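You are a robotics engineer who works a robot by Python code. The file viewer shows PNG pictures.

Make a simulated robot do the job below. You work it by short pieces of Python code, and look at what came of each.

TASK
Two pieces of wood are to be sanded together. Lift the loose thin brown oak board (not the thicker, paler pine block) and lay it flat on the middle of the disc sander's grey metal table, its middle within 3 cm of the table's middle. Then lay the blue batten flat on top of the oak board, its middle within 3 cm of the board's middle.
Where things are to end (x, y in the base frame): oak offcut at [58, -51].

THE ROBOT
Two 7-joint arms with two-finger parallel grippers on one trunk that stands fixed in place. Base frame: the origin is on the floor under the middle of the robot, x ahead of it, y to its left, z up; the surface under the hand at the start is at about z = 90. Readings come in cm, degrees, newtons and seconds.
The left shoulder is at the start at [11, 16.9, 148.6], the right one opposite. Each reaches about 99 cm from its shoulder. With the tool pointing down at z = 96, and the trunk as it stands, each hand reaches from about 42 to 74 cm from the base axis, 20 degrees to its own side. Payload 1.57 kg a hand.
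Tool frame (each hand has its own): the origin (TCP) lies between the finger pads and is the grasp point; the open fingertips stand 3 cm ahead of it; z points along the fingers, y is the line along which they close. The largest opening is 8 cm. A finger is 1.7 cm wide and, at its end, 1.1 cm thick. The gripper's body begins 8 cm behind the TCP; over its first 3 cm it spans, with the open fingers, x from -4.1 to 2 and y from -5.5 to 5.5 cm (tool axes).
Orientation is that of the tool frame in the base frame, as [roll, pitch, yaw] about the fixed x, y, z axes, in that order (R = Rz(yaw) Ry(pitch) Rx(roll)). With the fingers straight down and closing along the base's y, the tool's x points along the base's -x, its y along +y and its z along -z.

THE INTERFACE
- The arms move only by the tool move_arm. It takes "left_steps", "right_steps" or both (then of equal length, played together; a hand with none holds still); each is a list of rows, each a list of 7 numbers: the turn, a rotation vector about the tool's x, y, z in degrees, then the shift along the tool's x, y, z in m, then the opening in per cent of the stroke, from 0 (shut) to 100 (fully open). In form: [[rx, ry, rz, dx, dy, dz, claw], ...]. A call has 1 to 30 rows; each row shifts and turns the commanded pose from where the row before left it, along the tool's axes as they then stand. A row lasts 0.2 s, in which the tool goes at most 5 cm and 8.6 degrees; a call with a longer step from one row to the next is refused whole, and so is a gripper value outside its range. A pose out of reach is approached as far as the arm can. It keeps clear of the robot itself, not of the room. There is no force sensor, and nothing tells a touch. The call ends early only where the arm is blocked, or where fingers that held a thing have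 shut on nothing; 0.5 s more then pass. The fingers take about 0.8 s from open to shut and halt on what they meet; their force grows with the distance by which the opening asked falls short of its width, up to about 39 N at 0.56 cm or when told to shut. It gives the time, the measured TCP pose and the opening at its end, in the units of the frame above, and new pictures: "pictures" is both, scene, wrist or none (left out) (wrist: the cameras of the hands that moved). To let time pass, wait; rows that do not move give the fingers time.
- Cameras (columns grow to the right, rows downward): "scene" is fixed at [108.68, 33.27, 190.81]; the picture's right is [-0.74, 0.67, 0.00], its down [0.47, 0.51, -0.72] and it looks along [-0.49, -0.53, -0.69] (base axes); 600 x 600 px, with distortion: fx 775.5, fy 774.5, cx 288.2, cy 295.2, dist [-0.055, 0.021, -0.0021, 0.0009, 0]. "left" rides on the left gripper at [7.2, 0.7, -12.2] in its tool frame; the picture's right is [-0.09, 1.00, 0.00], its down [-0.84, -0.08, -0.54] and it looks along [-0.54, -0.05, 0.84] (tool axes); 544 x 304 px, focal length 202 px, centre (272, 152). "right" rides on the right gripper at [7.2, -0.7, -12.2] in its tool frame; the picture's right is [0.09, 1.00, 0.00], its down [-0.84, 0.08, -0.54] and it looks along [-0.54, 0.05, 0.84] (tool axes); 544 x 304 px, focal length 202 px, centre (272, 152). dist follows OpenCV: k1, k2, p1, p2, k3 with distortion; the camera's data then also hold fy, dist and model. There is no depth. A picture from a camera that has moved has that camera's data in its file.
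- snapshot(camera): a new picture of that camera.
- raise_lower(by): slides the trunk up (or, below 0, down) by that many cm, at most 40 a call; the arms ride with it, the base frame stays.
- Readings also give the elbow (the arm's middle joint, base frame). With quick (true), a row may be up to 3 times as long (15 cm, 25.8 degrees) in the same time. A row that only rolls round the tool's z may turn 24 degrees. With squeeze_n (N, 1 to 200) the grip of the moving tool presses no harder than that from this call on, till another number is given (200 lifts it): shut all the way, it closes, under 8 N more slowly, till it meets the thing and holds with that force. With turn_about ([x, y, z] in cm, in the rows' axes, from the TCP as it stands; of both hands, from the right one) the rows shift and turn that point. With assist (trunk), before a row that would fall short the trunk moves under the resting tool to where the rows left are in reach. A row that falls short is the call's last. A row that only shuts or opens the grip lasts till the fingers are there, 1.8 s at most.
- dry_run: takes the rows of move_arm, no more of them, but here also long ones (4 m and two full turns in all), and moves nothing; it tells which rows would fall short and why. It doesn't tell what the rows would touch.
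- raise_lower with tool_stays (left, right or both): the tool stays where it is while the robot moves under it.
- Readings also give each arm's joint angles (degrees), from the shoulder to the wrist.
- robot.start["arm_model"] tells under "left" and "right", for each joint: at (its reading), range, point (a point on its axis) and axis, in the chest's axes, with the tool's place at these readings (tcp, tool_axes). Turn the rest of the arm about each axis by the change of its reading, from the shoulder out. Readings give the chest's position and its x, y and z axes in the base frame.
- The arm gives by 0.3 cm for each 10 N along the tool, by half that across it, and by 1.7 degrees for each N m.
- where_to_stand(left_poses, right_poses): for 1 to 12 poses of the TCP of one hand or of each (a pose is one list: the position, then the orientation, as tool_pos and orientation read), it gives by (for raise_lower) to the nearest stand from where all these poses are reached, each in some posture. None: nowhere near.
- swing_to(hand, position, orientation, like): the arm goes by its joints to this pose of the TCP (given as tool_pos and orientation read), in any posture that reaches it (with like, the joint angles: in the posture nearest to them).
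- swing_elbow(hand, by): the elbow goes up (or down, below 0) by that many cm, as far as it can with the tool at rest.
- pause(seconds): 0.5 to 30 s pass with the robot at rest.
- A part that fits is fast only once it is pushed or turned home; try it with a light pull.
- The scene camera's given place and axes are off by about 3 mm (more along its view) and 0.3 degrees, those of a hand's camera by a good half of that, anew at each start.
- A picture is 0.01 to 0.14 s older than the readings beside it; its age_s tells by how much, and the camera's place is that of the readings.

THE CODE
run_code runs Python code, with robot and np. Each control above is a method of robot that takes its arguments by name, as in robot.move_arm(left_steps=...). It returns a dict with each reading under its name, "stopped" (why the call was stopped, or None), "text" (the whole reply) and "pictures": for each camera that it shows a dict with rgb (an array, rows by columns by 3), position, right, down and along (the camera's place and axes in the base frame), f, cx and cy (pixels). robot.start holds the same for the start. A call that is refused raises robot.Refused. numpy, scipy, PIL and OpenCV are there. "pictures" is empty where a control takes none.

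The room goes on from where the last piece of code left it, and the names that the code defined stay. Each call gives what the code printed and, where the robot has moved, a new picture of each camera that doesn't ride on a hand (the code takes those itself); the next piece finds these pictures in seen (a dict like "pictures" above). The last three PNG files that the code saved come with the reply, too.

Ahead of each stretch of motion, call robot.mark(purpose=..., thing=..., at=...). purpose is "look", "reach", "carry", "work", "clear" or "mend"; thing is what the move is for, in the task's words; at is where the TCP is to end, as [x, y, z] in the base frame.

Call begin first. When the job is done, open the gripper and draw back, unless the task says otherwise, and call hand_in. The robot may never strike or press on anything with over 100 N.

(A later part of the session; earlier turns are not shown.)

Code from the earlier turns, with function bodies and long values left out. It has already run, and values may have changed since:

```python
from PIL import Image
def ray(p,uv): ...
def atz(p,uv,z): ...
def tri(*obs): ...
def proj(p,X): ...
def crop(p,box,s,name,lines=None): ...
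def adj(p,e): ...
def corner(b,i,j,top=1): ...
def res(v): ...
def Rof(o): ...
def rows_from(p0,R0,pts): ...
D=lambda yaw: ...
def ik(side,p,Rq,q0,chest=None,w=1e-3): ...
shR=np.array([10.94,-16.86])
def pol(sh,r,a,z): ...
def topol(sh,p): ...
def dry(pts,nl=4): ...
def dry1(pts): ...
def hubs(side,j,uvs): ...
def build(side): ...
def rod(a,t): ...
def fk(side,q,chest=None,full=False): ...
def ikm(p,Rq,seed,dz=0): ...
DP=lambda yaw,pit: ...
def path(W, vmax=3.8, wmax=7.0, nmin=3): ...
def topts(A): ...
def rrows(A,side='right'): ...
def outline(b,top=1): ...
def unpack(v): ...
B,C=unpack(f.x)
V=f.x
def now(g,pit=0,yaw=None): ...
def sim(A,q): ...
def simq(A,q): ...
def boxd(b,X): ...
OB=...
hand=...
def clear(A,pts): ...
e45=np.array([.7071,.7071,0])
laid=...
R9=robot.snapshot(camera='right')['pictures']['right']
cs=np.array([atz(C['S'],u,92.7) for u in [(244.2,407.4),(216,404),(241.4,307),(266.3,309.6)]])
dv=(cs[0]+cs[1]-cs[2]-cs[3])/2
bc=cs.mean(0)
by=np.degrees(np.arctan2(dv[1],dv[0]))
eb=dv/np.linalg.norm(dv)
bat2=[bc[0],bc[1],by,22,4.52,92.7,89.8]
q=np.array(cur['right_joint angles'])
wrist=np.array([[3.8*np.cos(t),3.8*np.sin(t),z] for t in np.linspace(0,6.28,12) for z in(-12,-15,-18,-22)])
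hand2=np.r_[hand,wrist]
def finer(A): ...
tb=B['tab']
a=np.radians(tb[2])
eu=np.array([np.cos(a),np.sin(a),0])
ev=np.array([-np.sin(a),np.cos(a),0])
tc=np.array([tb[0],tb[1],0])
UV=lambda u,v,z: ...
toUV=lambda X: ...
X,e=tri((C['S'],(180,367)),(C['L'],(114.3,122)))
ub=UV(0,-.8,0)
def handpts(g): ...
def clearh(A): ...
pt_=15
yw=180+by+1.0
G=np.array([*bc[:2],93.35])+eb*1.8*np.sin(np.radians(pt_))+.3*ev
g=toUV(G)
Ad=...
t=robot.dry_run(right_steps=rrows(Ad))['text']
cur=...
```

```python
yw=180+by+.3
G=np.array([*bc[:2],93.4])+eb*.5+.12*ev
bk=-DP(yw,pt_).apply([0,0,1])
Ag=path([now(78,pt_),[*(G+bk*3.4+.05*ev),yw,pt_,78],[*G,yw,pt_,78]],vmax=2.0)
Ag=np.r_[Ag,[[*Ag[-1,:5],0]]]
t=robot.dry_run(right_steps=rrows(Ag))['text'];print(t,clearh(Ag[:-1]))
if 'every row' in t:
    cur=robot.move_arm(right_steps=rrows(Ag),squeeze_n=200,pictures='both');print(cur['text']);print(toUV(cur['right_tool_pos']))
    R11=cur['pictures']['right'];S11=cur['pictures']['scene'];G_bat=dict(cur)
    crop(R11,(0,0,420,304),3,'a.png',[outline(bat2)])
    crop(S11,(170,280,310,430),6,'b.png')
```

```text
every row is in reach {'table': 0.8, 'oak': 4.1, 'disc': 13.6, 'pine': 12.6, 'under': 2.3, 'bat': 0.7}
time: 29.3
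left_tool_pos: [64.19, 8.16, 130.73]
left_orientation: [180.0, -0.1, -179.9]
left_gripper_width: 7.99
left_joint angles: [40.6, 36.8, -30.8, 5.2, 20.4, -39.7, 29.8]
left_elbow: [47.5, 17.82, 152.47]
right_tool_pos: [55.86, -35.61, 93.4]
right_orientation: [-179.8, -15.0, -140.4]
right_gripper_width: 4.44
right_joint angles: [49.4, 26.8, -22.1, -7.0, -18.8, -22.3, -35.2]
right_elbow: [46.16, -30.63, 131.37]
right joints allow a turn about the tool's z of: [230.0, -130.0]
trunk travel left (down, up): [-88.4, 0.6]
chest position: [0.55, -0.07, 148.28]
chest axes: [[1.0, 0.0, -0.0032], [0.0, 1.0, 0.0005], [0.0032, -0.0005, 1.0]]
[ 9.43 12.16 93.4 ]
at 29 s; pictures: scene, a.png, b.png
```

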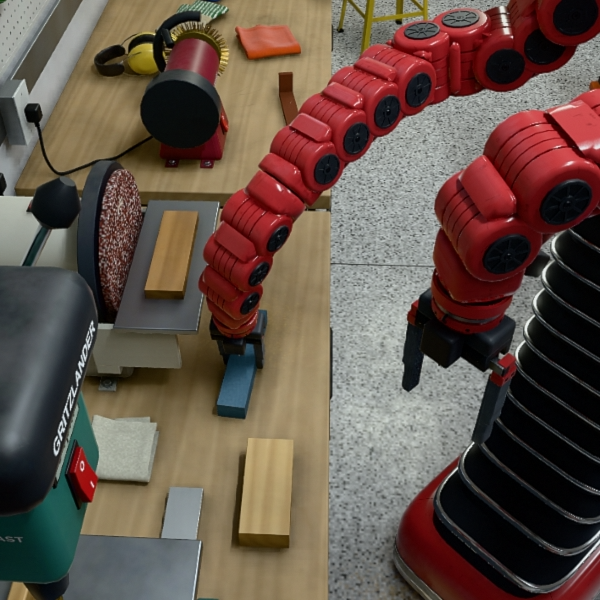

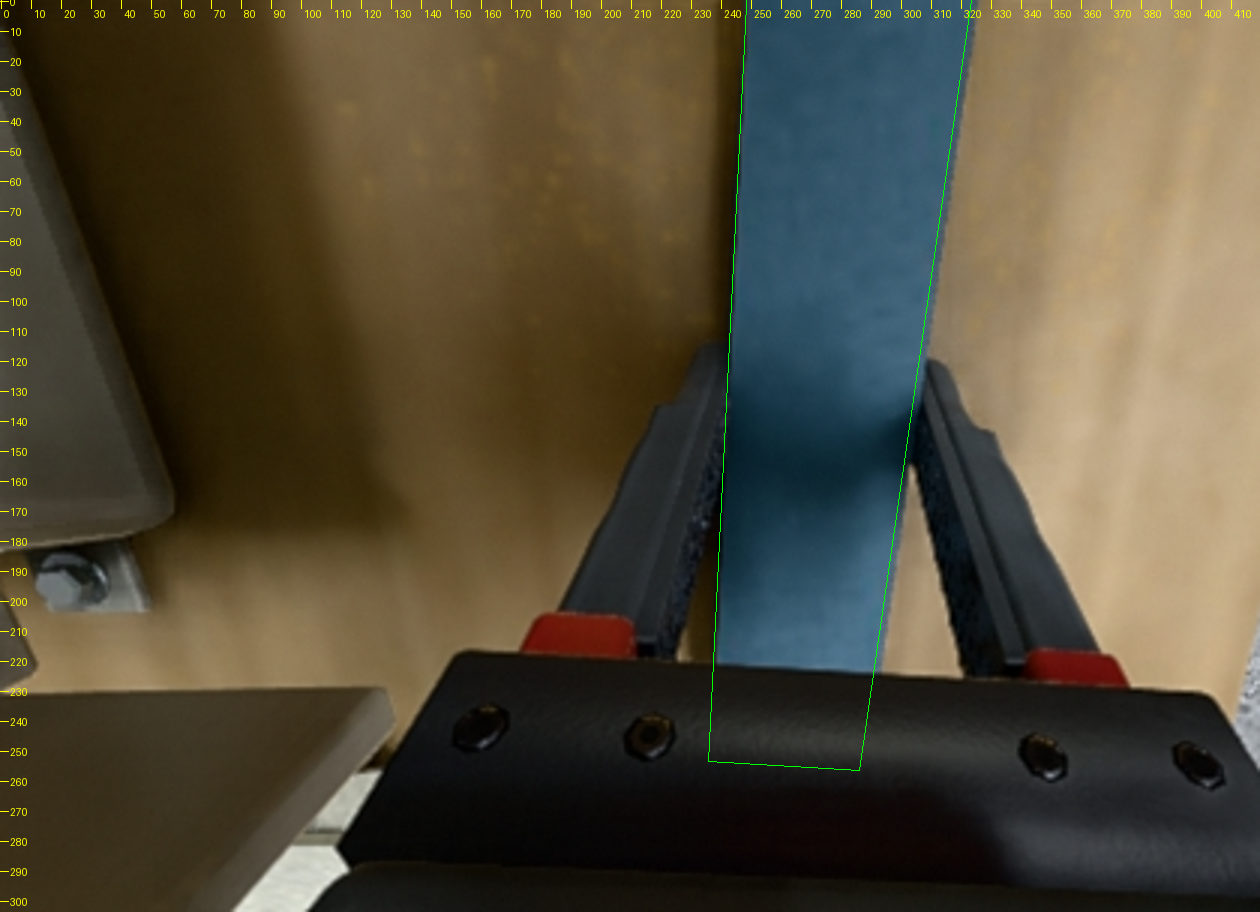

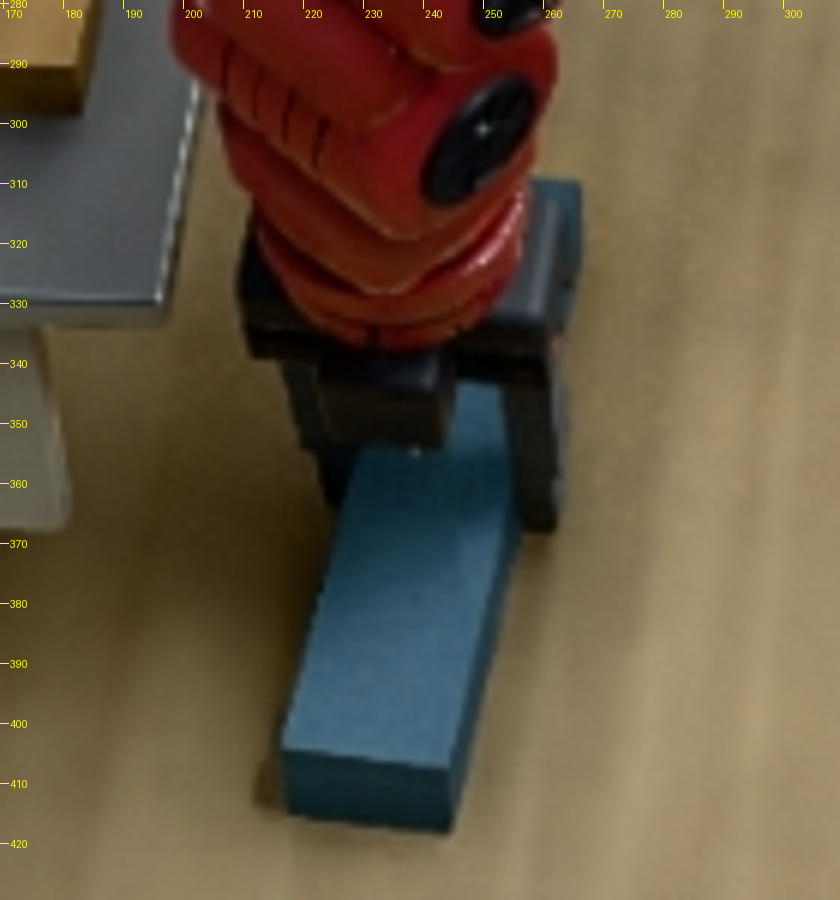

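```python
Tb=np.array([57.33,-50.66,111.45])+.5*e45
robot.mark(purpose="carry",thing="blue batten",at=Tb.tolist())
g=toUV(cur['right_tool_pos'])
A=path([now(0,pt_),[*UV(g[0]+.3,g[1]+.15,95.2),yw,pt_,0],[*UV(g[0]+1.4,g[1]+.5,97.6),yw+.3,pt_,0]],vmax=2.2)
t=robot.dry_run(right_steps=rrows(A))['text'];print(t)
if 'every row' in t:
    cur=robot.move_arm(right_steps=rrows(A),pictures='both');print(cur['text'])
    R12=cur['pictures']['right']
    Image.fromarray(np.hstack([R11['rgb'][:250,180:370],R12['rgb'][:250,180:370]])).resize((1520,1000),Image.BICUBIC).save('a.png')
    def edges(p):
        im=p['rgb'].astype(float);m=np.clip((im[...,2]-im[...,0])/30+.5,0,1)
        return [(r,round(m[r-3:r+4,225:340].sum()/7,1)) for r in (5,50,100)]
    print(edges(R11),edges(R12))
```

```text
every row is in reach
time: 30.6
left_tool_pos: [64.21, 8.14, 130.72]
left_orientation: [180.0, -0.1, 180.0]
left_gripper_width: 7.99
left_joint angles: [40.6, 36.8, -30.8, 5.2, 20.4, -39.7, 29.8]
left_elbow: [47.5, 17.82, 152.47]
right_tool_pos: [56.5, -34.14, 97.64]
right_orientation: [-180.0, -15.0, -139.8]
right_gripper_width: 4.44
right_joint angles: [52.6, 29.5, -26.6, -8.0, -11.3, -23.0, -34.1]
right_elbow: [46.64, -29.6, 134.86]
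right joints allow a turn about the tool's z of: [210.0, -130.0]
trunk travel left (down, up): [-88.4, 0.6]
chest position: [0.59, -0.08, 148.28]
chest axes: [[1.0, 0.0, -0.0035], [0.0, 1.0, 0.0005], [0.0035, -0.0005, 1.0]]
[(5, np.float64(76.6)), (50, np.float64(72.6)), (100, np.float64(68.1))] [(5, np.float64(76.0)), (50, np.float64(71.9)), (100, np.float64(67.7))]
at 31 s; pictures: scene, a.png
```

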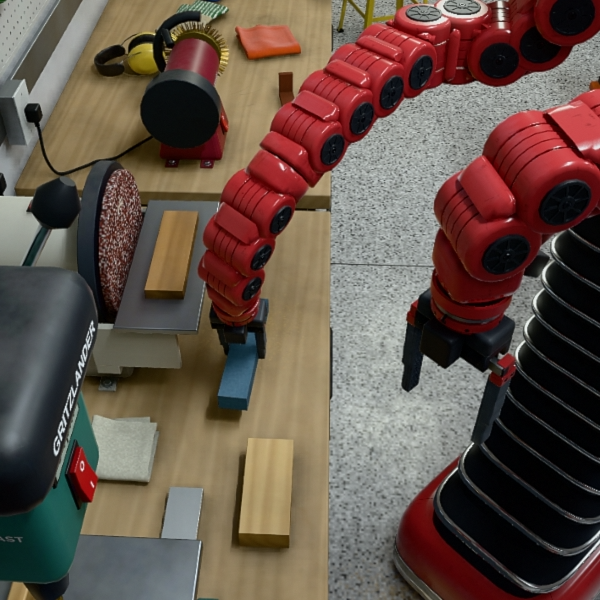

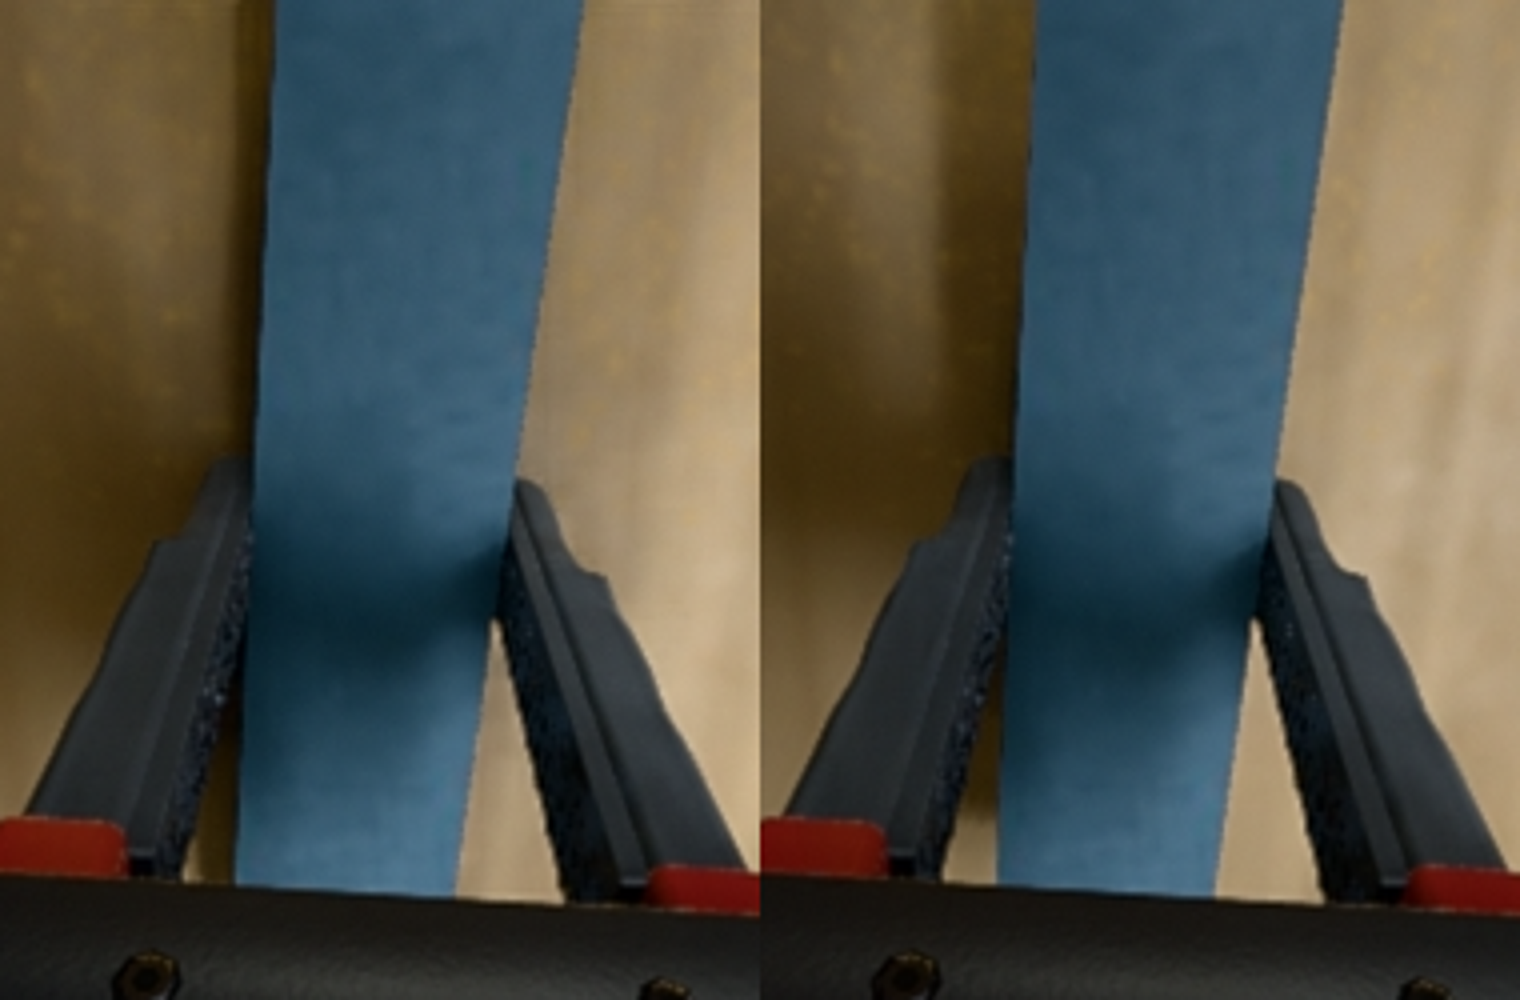

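```python
Ar=path([now(0,pt_),[*UV(13.5,13,103),221,pt_,0],[*UV(15.3,12.2,110),223,pt_,0],[*UV(13,8.5,113.7),224,pt_,0],[*UV(6.5,3,114.2),225,pt_,0],[*Tb[:2],113.2,225.2,pt_,0]],vmax=2.8)
bp=np.array([corner(bat2,i,j,k) for i in np.linspace(-1,1,45) for j in(-1,0,1) for k in(0,1)]);bp=Rof(G_bat['right_orientation']).inv().apply(bp-G_bat['right_tool_pos'])
Ah=Ar.copy();Ah[:,5]=56;c1=clear(finer(Ar),bp);c2=clearh(Ah);print(c1,c2)
t=robot.dry_run(right_steps=rrows(Ar))['text'];print(t,len(Ar))
if 'every row' in t and c1['table']>2 and c1['oak']>1.2 and c2['table']>1:
    cur=robot.move_arm(right_steps=rrows(Ar),pictures='both');print(cur['text'])
    R13=cur['pictures']['right'];S13=cur['pictures']['scene'];print(edges(R13))
    p=np.array(cur['right_tool_pos'])-.5*e45;held=[p[0],p[1],cur['right_orientation'][2]-.3,22,4.52,p[2]-.7,p[2]-3.6]
    crop(R13,(100,0,444,260),4,'a.png',[outline(laid)])
    crop(adj(S13,V[:6]),(90,150,250,350),5,'b.png',[outline(held),outline(held,0)])
```

```text
{'table': 3.2, 'oak': 1.6, 'disc': 4.6, 'pine': 4.5, 'under': 4.6, 'bat': 2.2} {'table': 1.9, 'oak': 2.1, 'disc': 2.6, 'pine': 14.1, 'under': 3.5, 'bat': 2.7}
every row is in reach 15
time: 34.7
left_tool_pos: [64.24, 8.15, 130.59]
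left_orientation: [180.0, -0.1, 180.0]
left_gripper_width: 7.99
left_joint angles: [40.8, 36.7, -31.0, 5.2, 20.3, -39.6, 29.8]
left_elbow: [46.92, 17.5, 152.91]
right_tool_pos: [57.37, -50.5, 113.16]
right_orientation: [179.9, -14.9, -135.1]
right_gripper_width: 4.44
right_joint angles: [62.6, 31.9, -23.1, -1.4, -9.1, -31.7, -61.9]
right_elbow: [43.64, -39.84, 143.15]
right joints allow a turn about the tool's z of: [240.0, -110.0]
trunk travel left (down, up): [-88.4, 0.6]
chest position: [0.55, -0.18, 148.43]
chest axes: [[1.0, -0.0001, -0.0034], [0.0001, 1.0, 0.001], [0.0034, -0.001, 1.0]]
[(5, np.float64(103.3)), (50, np.float64(98.2)), (100, np.float64(88.9))]
at 35 s; pictures: scene, a.png, b.png
```

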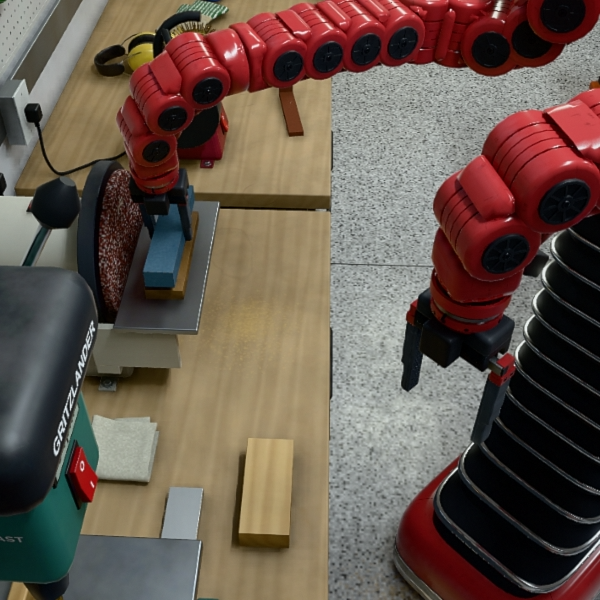

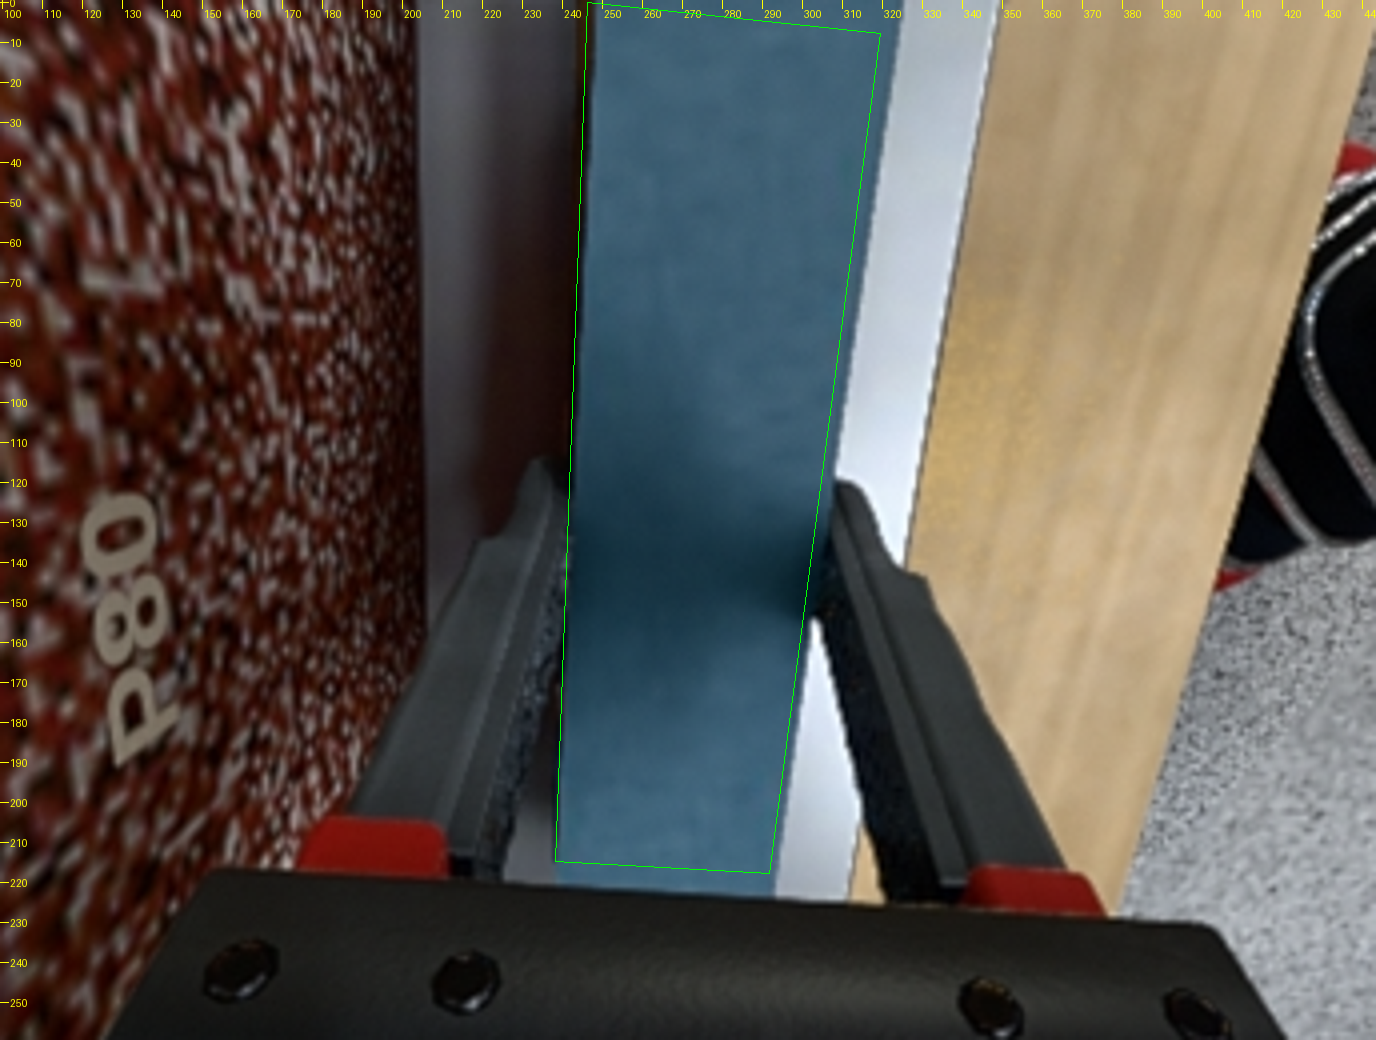

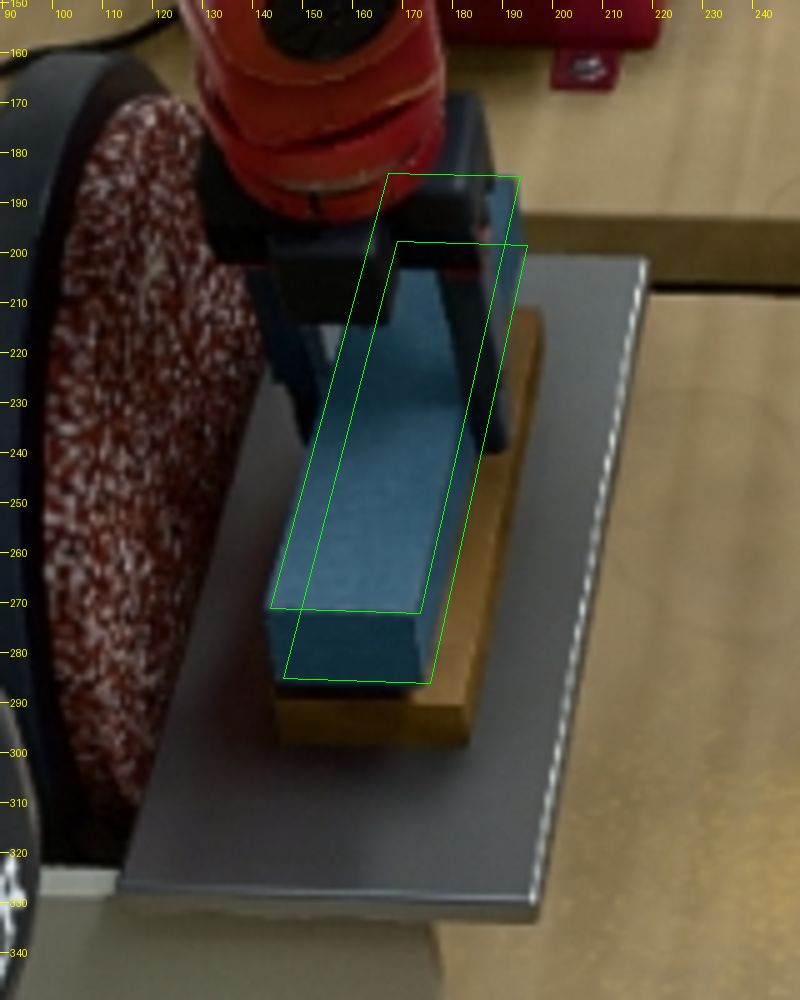

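```python
A=path([now(0,pt_),[57.5,-50.38,111.3,225.1,pt_,0]],vmax=1.2)
A=np.r_[A,[A[-1]]]
cur=robot.move_arm(right_steps=rrows(A),pictures='both');print(cur['text'])
S14=cur['pictures']['scene']
crop(S14,(110,170,230,320),7,'a.png')
p=np.array(cur['right_tool_pos']);bk=-DP(225,pt_).apply([0,0,1])
Ax=path([now(80,pt_),[*(p+bk*5),225,pt_,80],[*UV(3.5,3.3,122),225,pt_,92],[*UV(5,5,127),225,pt_,100]])
print(robot.dry_run(right_steps=rrows(Ax))['text'],clearh(Ax))
```

```text
time: 35.8
left_tool_pos: [64.26, 8.25, 130.72]
left_orientation: [180.0, -0.1, -179.9]
left_gripper_width: 7.99
left_joint angles: [40.8, 36.7, -31.0, 5.1, 20.2, -39.6, 29.7]
left_elbow: [46.92, 17.5, 152.91]
right_tool_pos: [57.55, -50.32, 111.64]
right_orientation: [-179.8, -14.9, -134.8]
right_gripper_width: 4.44
right_joint angles: [61.2, 31.4, -22.4, -1.9, -10.2, -30.7, -61.8]
right_elbow: [44.17, -39.33, 141.92]
right joints allow a turn about the tool's z of: [250.0, -110.0]
trunk travel left (down, up): [-88.4, 0.6]
chest position: [0.32, 0.06, 148.6]
chest axes: [[1.0, 0.0, -0.0026], [0.0, 1.0, 0.0003], [0.0026, -0.0003, 1.0]]
every row is in reach {'table': 3.8, 'oak': 1.8, 'disc': 2.1, 'pine': 32.1, 'under': 4.8, 'bat': 18.2}
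at 36 s; pictures: scene, a.png
```

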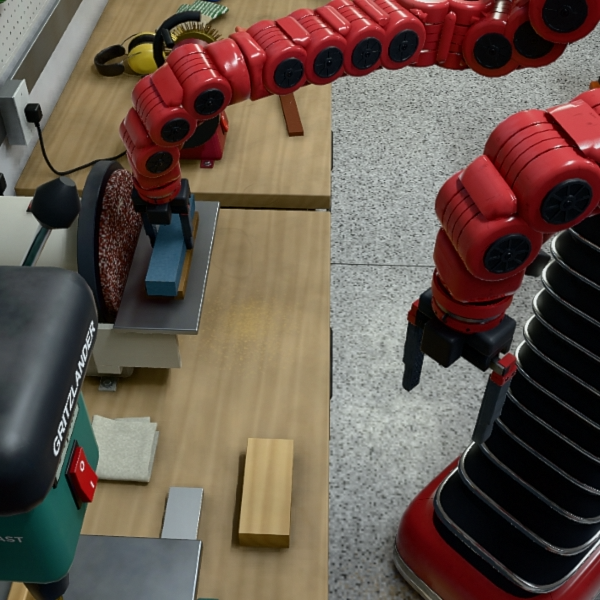

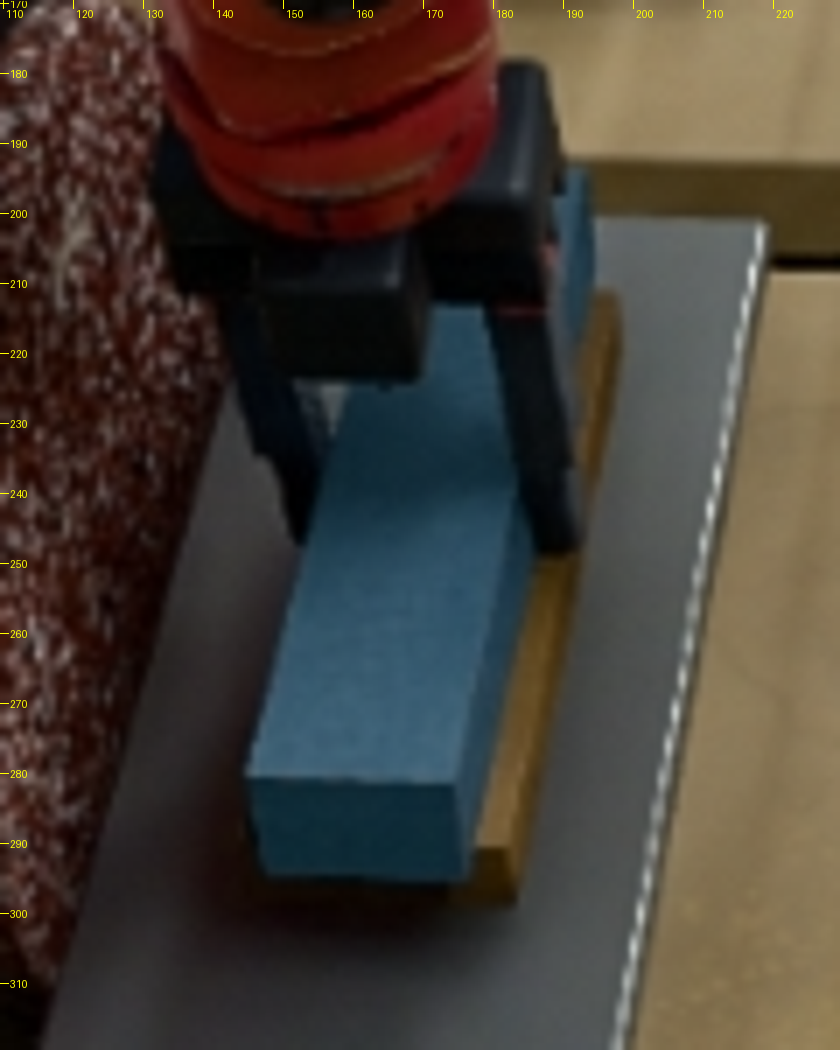

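```python
robot.mark(purpose="clear",thing="blue batten",at=Ax[-1,:3].tolist())
cur=robot.move_arm(right_steps=[[0,0,0,0,0,0,80]]+rrows(Ax),pictures='both');print(cur['text'])
R15=cur['pictures']['right'];S15=cur['pictures']['scene'];L15=robot.snapshot(camera='left')['pictures']['left']
fin=[57.2,-50.7,45,22,4.5,110.85,107.95]
crop(adj(S15,V[:6]),(100,170,230,340),7,'a.png',[outline(fin)])
crop(R15,(120,0,340,240),5,'b.png',[outline(fin)])
crop(L15,(0,20,110,170),7,'c.png')
```

```text
time: 38.2
left_tool_pos: [64.35, 8.21, 130.69]
left_orientation: [180.0, -0.1, 180.0]
left_gripper_width: 7.99
left_joint angles: [40.6, 36.6, -30.9, 5.3, 20.0, -39.7, 29.7]
left_elbow: [47.27, 17.7, 152.69]
right_tool_pos: [57.85, -44.0, 126.78]
right_orientation: [180.0, -15.0, -134.7]
right_gripper_width: 7.98
right_joint angles: [69.2, 35.7, -30.1, 3.2, 2.6, -40.0, -55.2]
right_elbow: [42.78, -36.38, 150.29]
right joints allow a turn about the tool's z of: [220.0, -110.0]
trunk travel left (down, up): [-88.4, 0.6]
chest position: [0.56, -0.0, 148.34]
chest axes: [[1.0, -0.0001, -0.0032], [0.0001, 1.0, 0.0007], [0.0032, -0.0007, 1.0]]
at 38 s; pictures: scene, a.png, b.png, c.png
```

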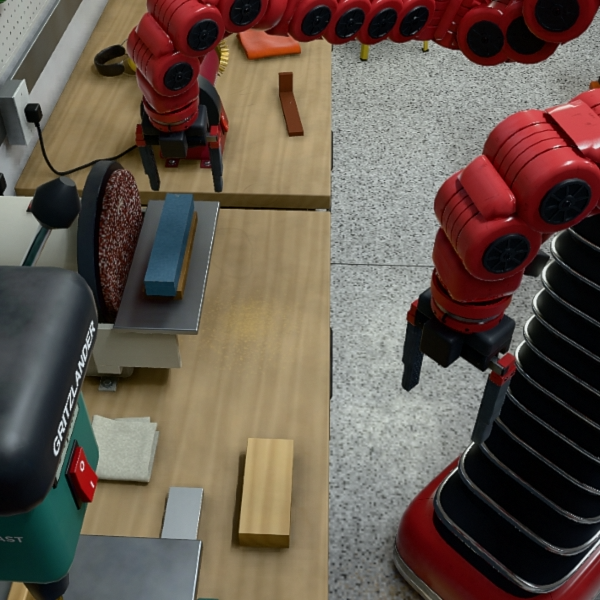

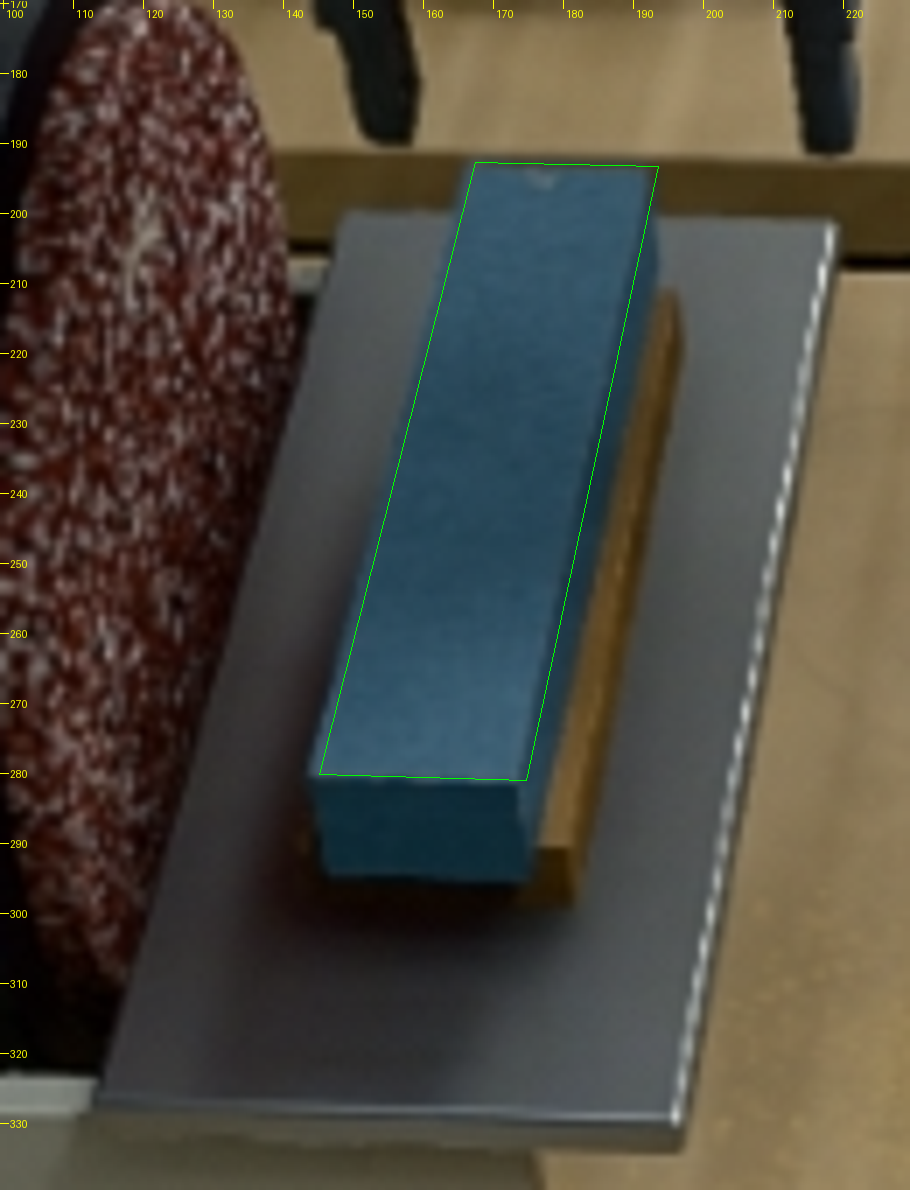

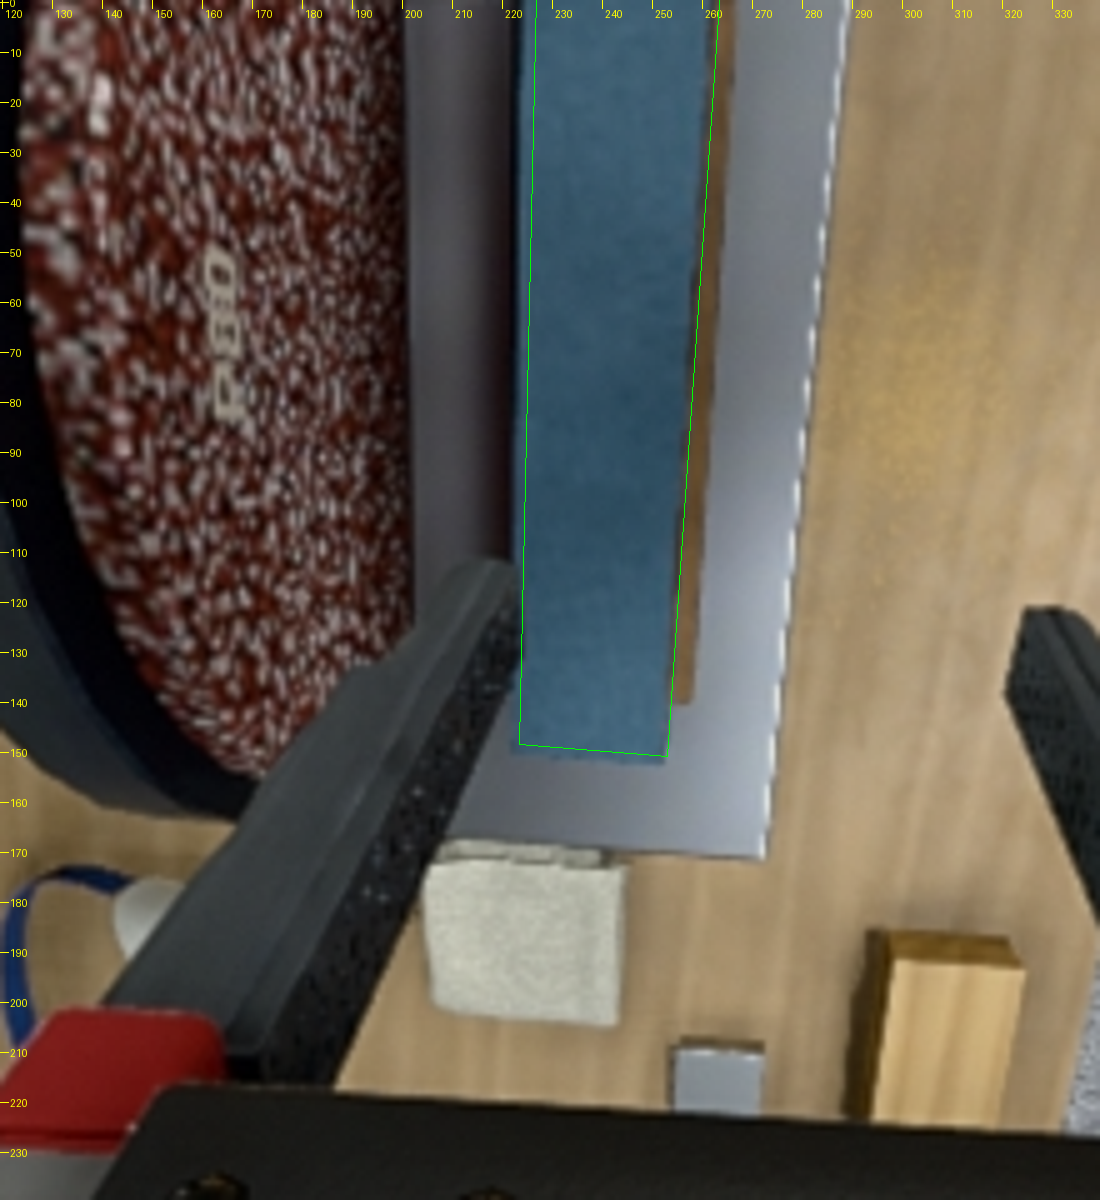

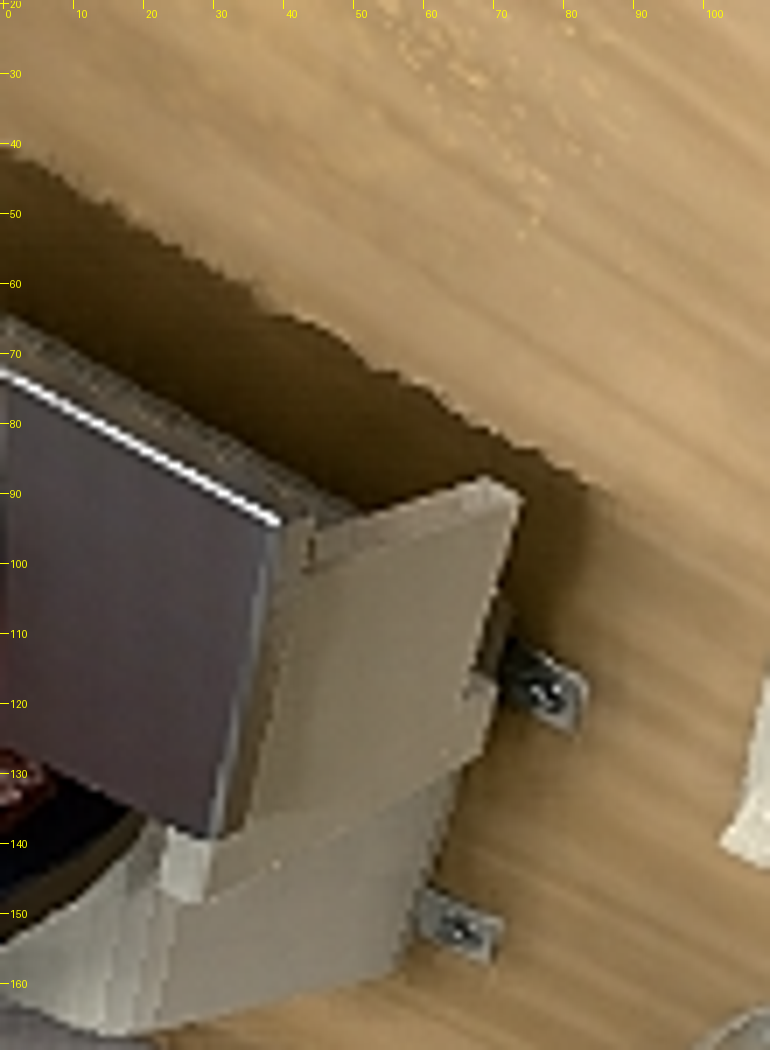

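```python
bm=np.mean([atz(C['S'],u,110.85) for u in [(143.6,280.3),(173.3,281.2),(192.3,193.3),(166,192.6)]],0)
om=np.mean([atz(C['S'],u,107.95) for u in [(180.7,290.4),(196.3,211)]],0)-2.97*ev
print(bm,om,np.linalg.norm((bm-om)[:2]),np.linalg.norm((om-tc)[:2]),np.linalg.norm(om[:2]-[58,-51]))
```

```text
[ 57.39 -50.84 110.85] [ 57.48 -50.84 107.95] 0.09039069535225261 0.3427178505573263 0.5485343609407317
at 38 s; pictures: none, as the robot has not moved
```

Request:
hand_in()

```text
Handed in.
```

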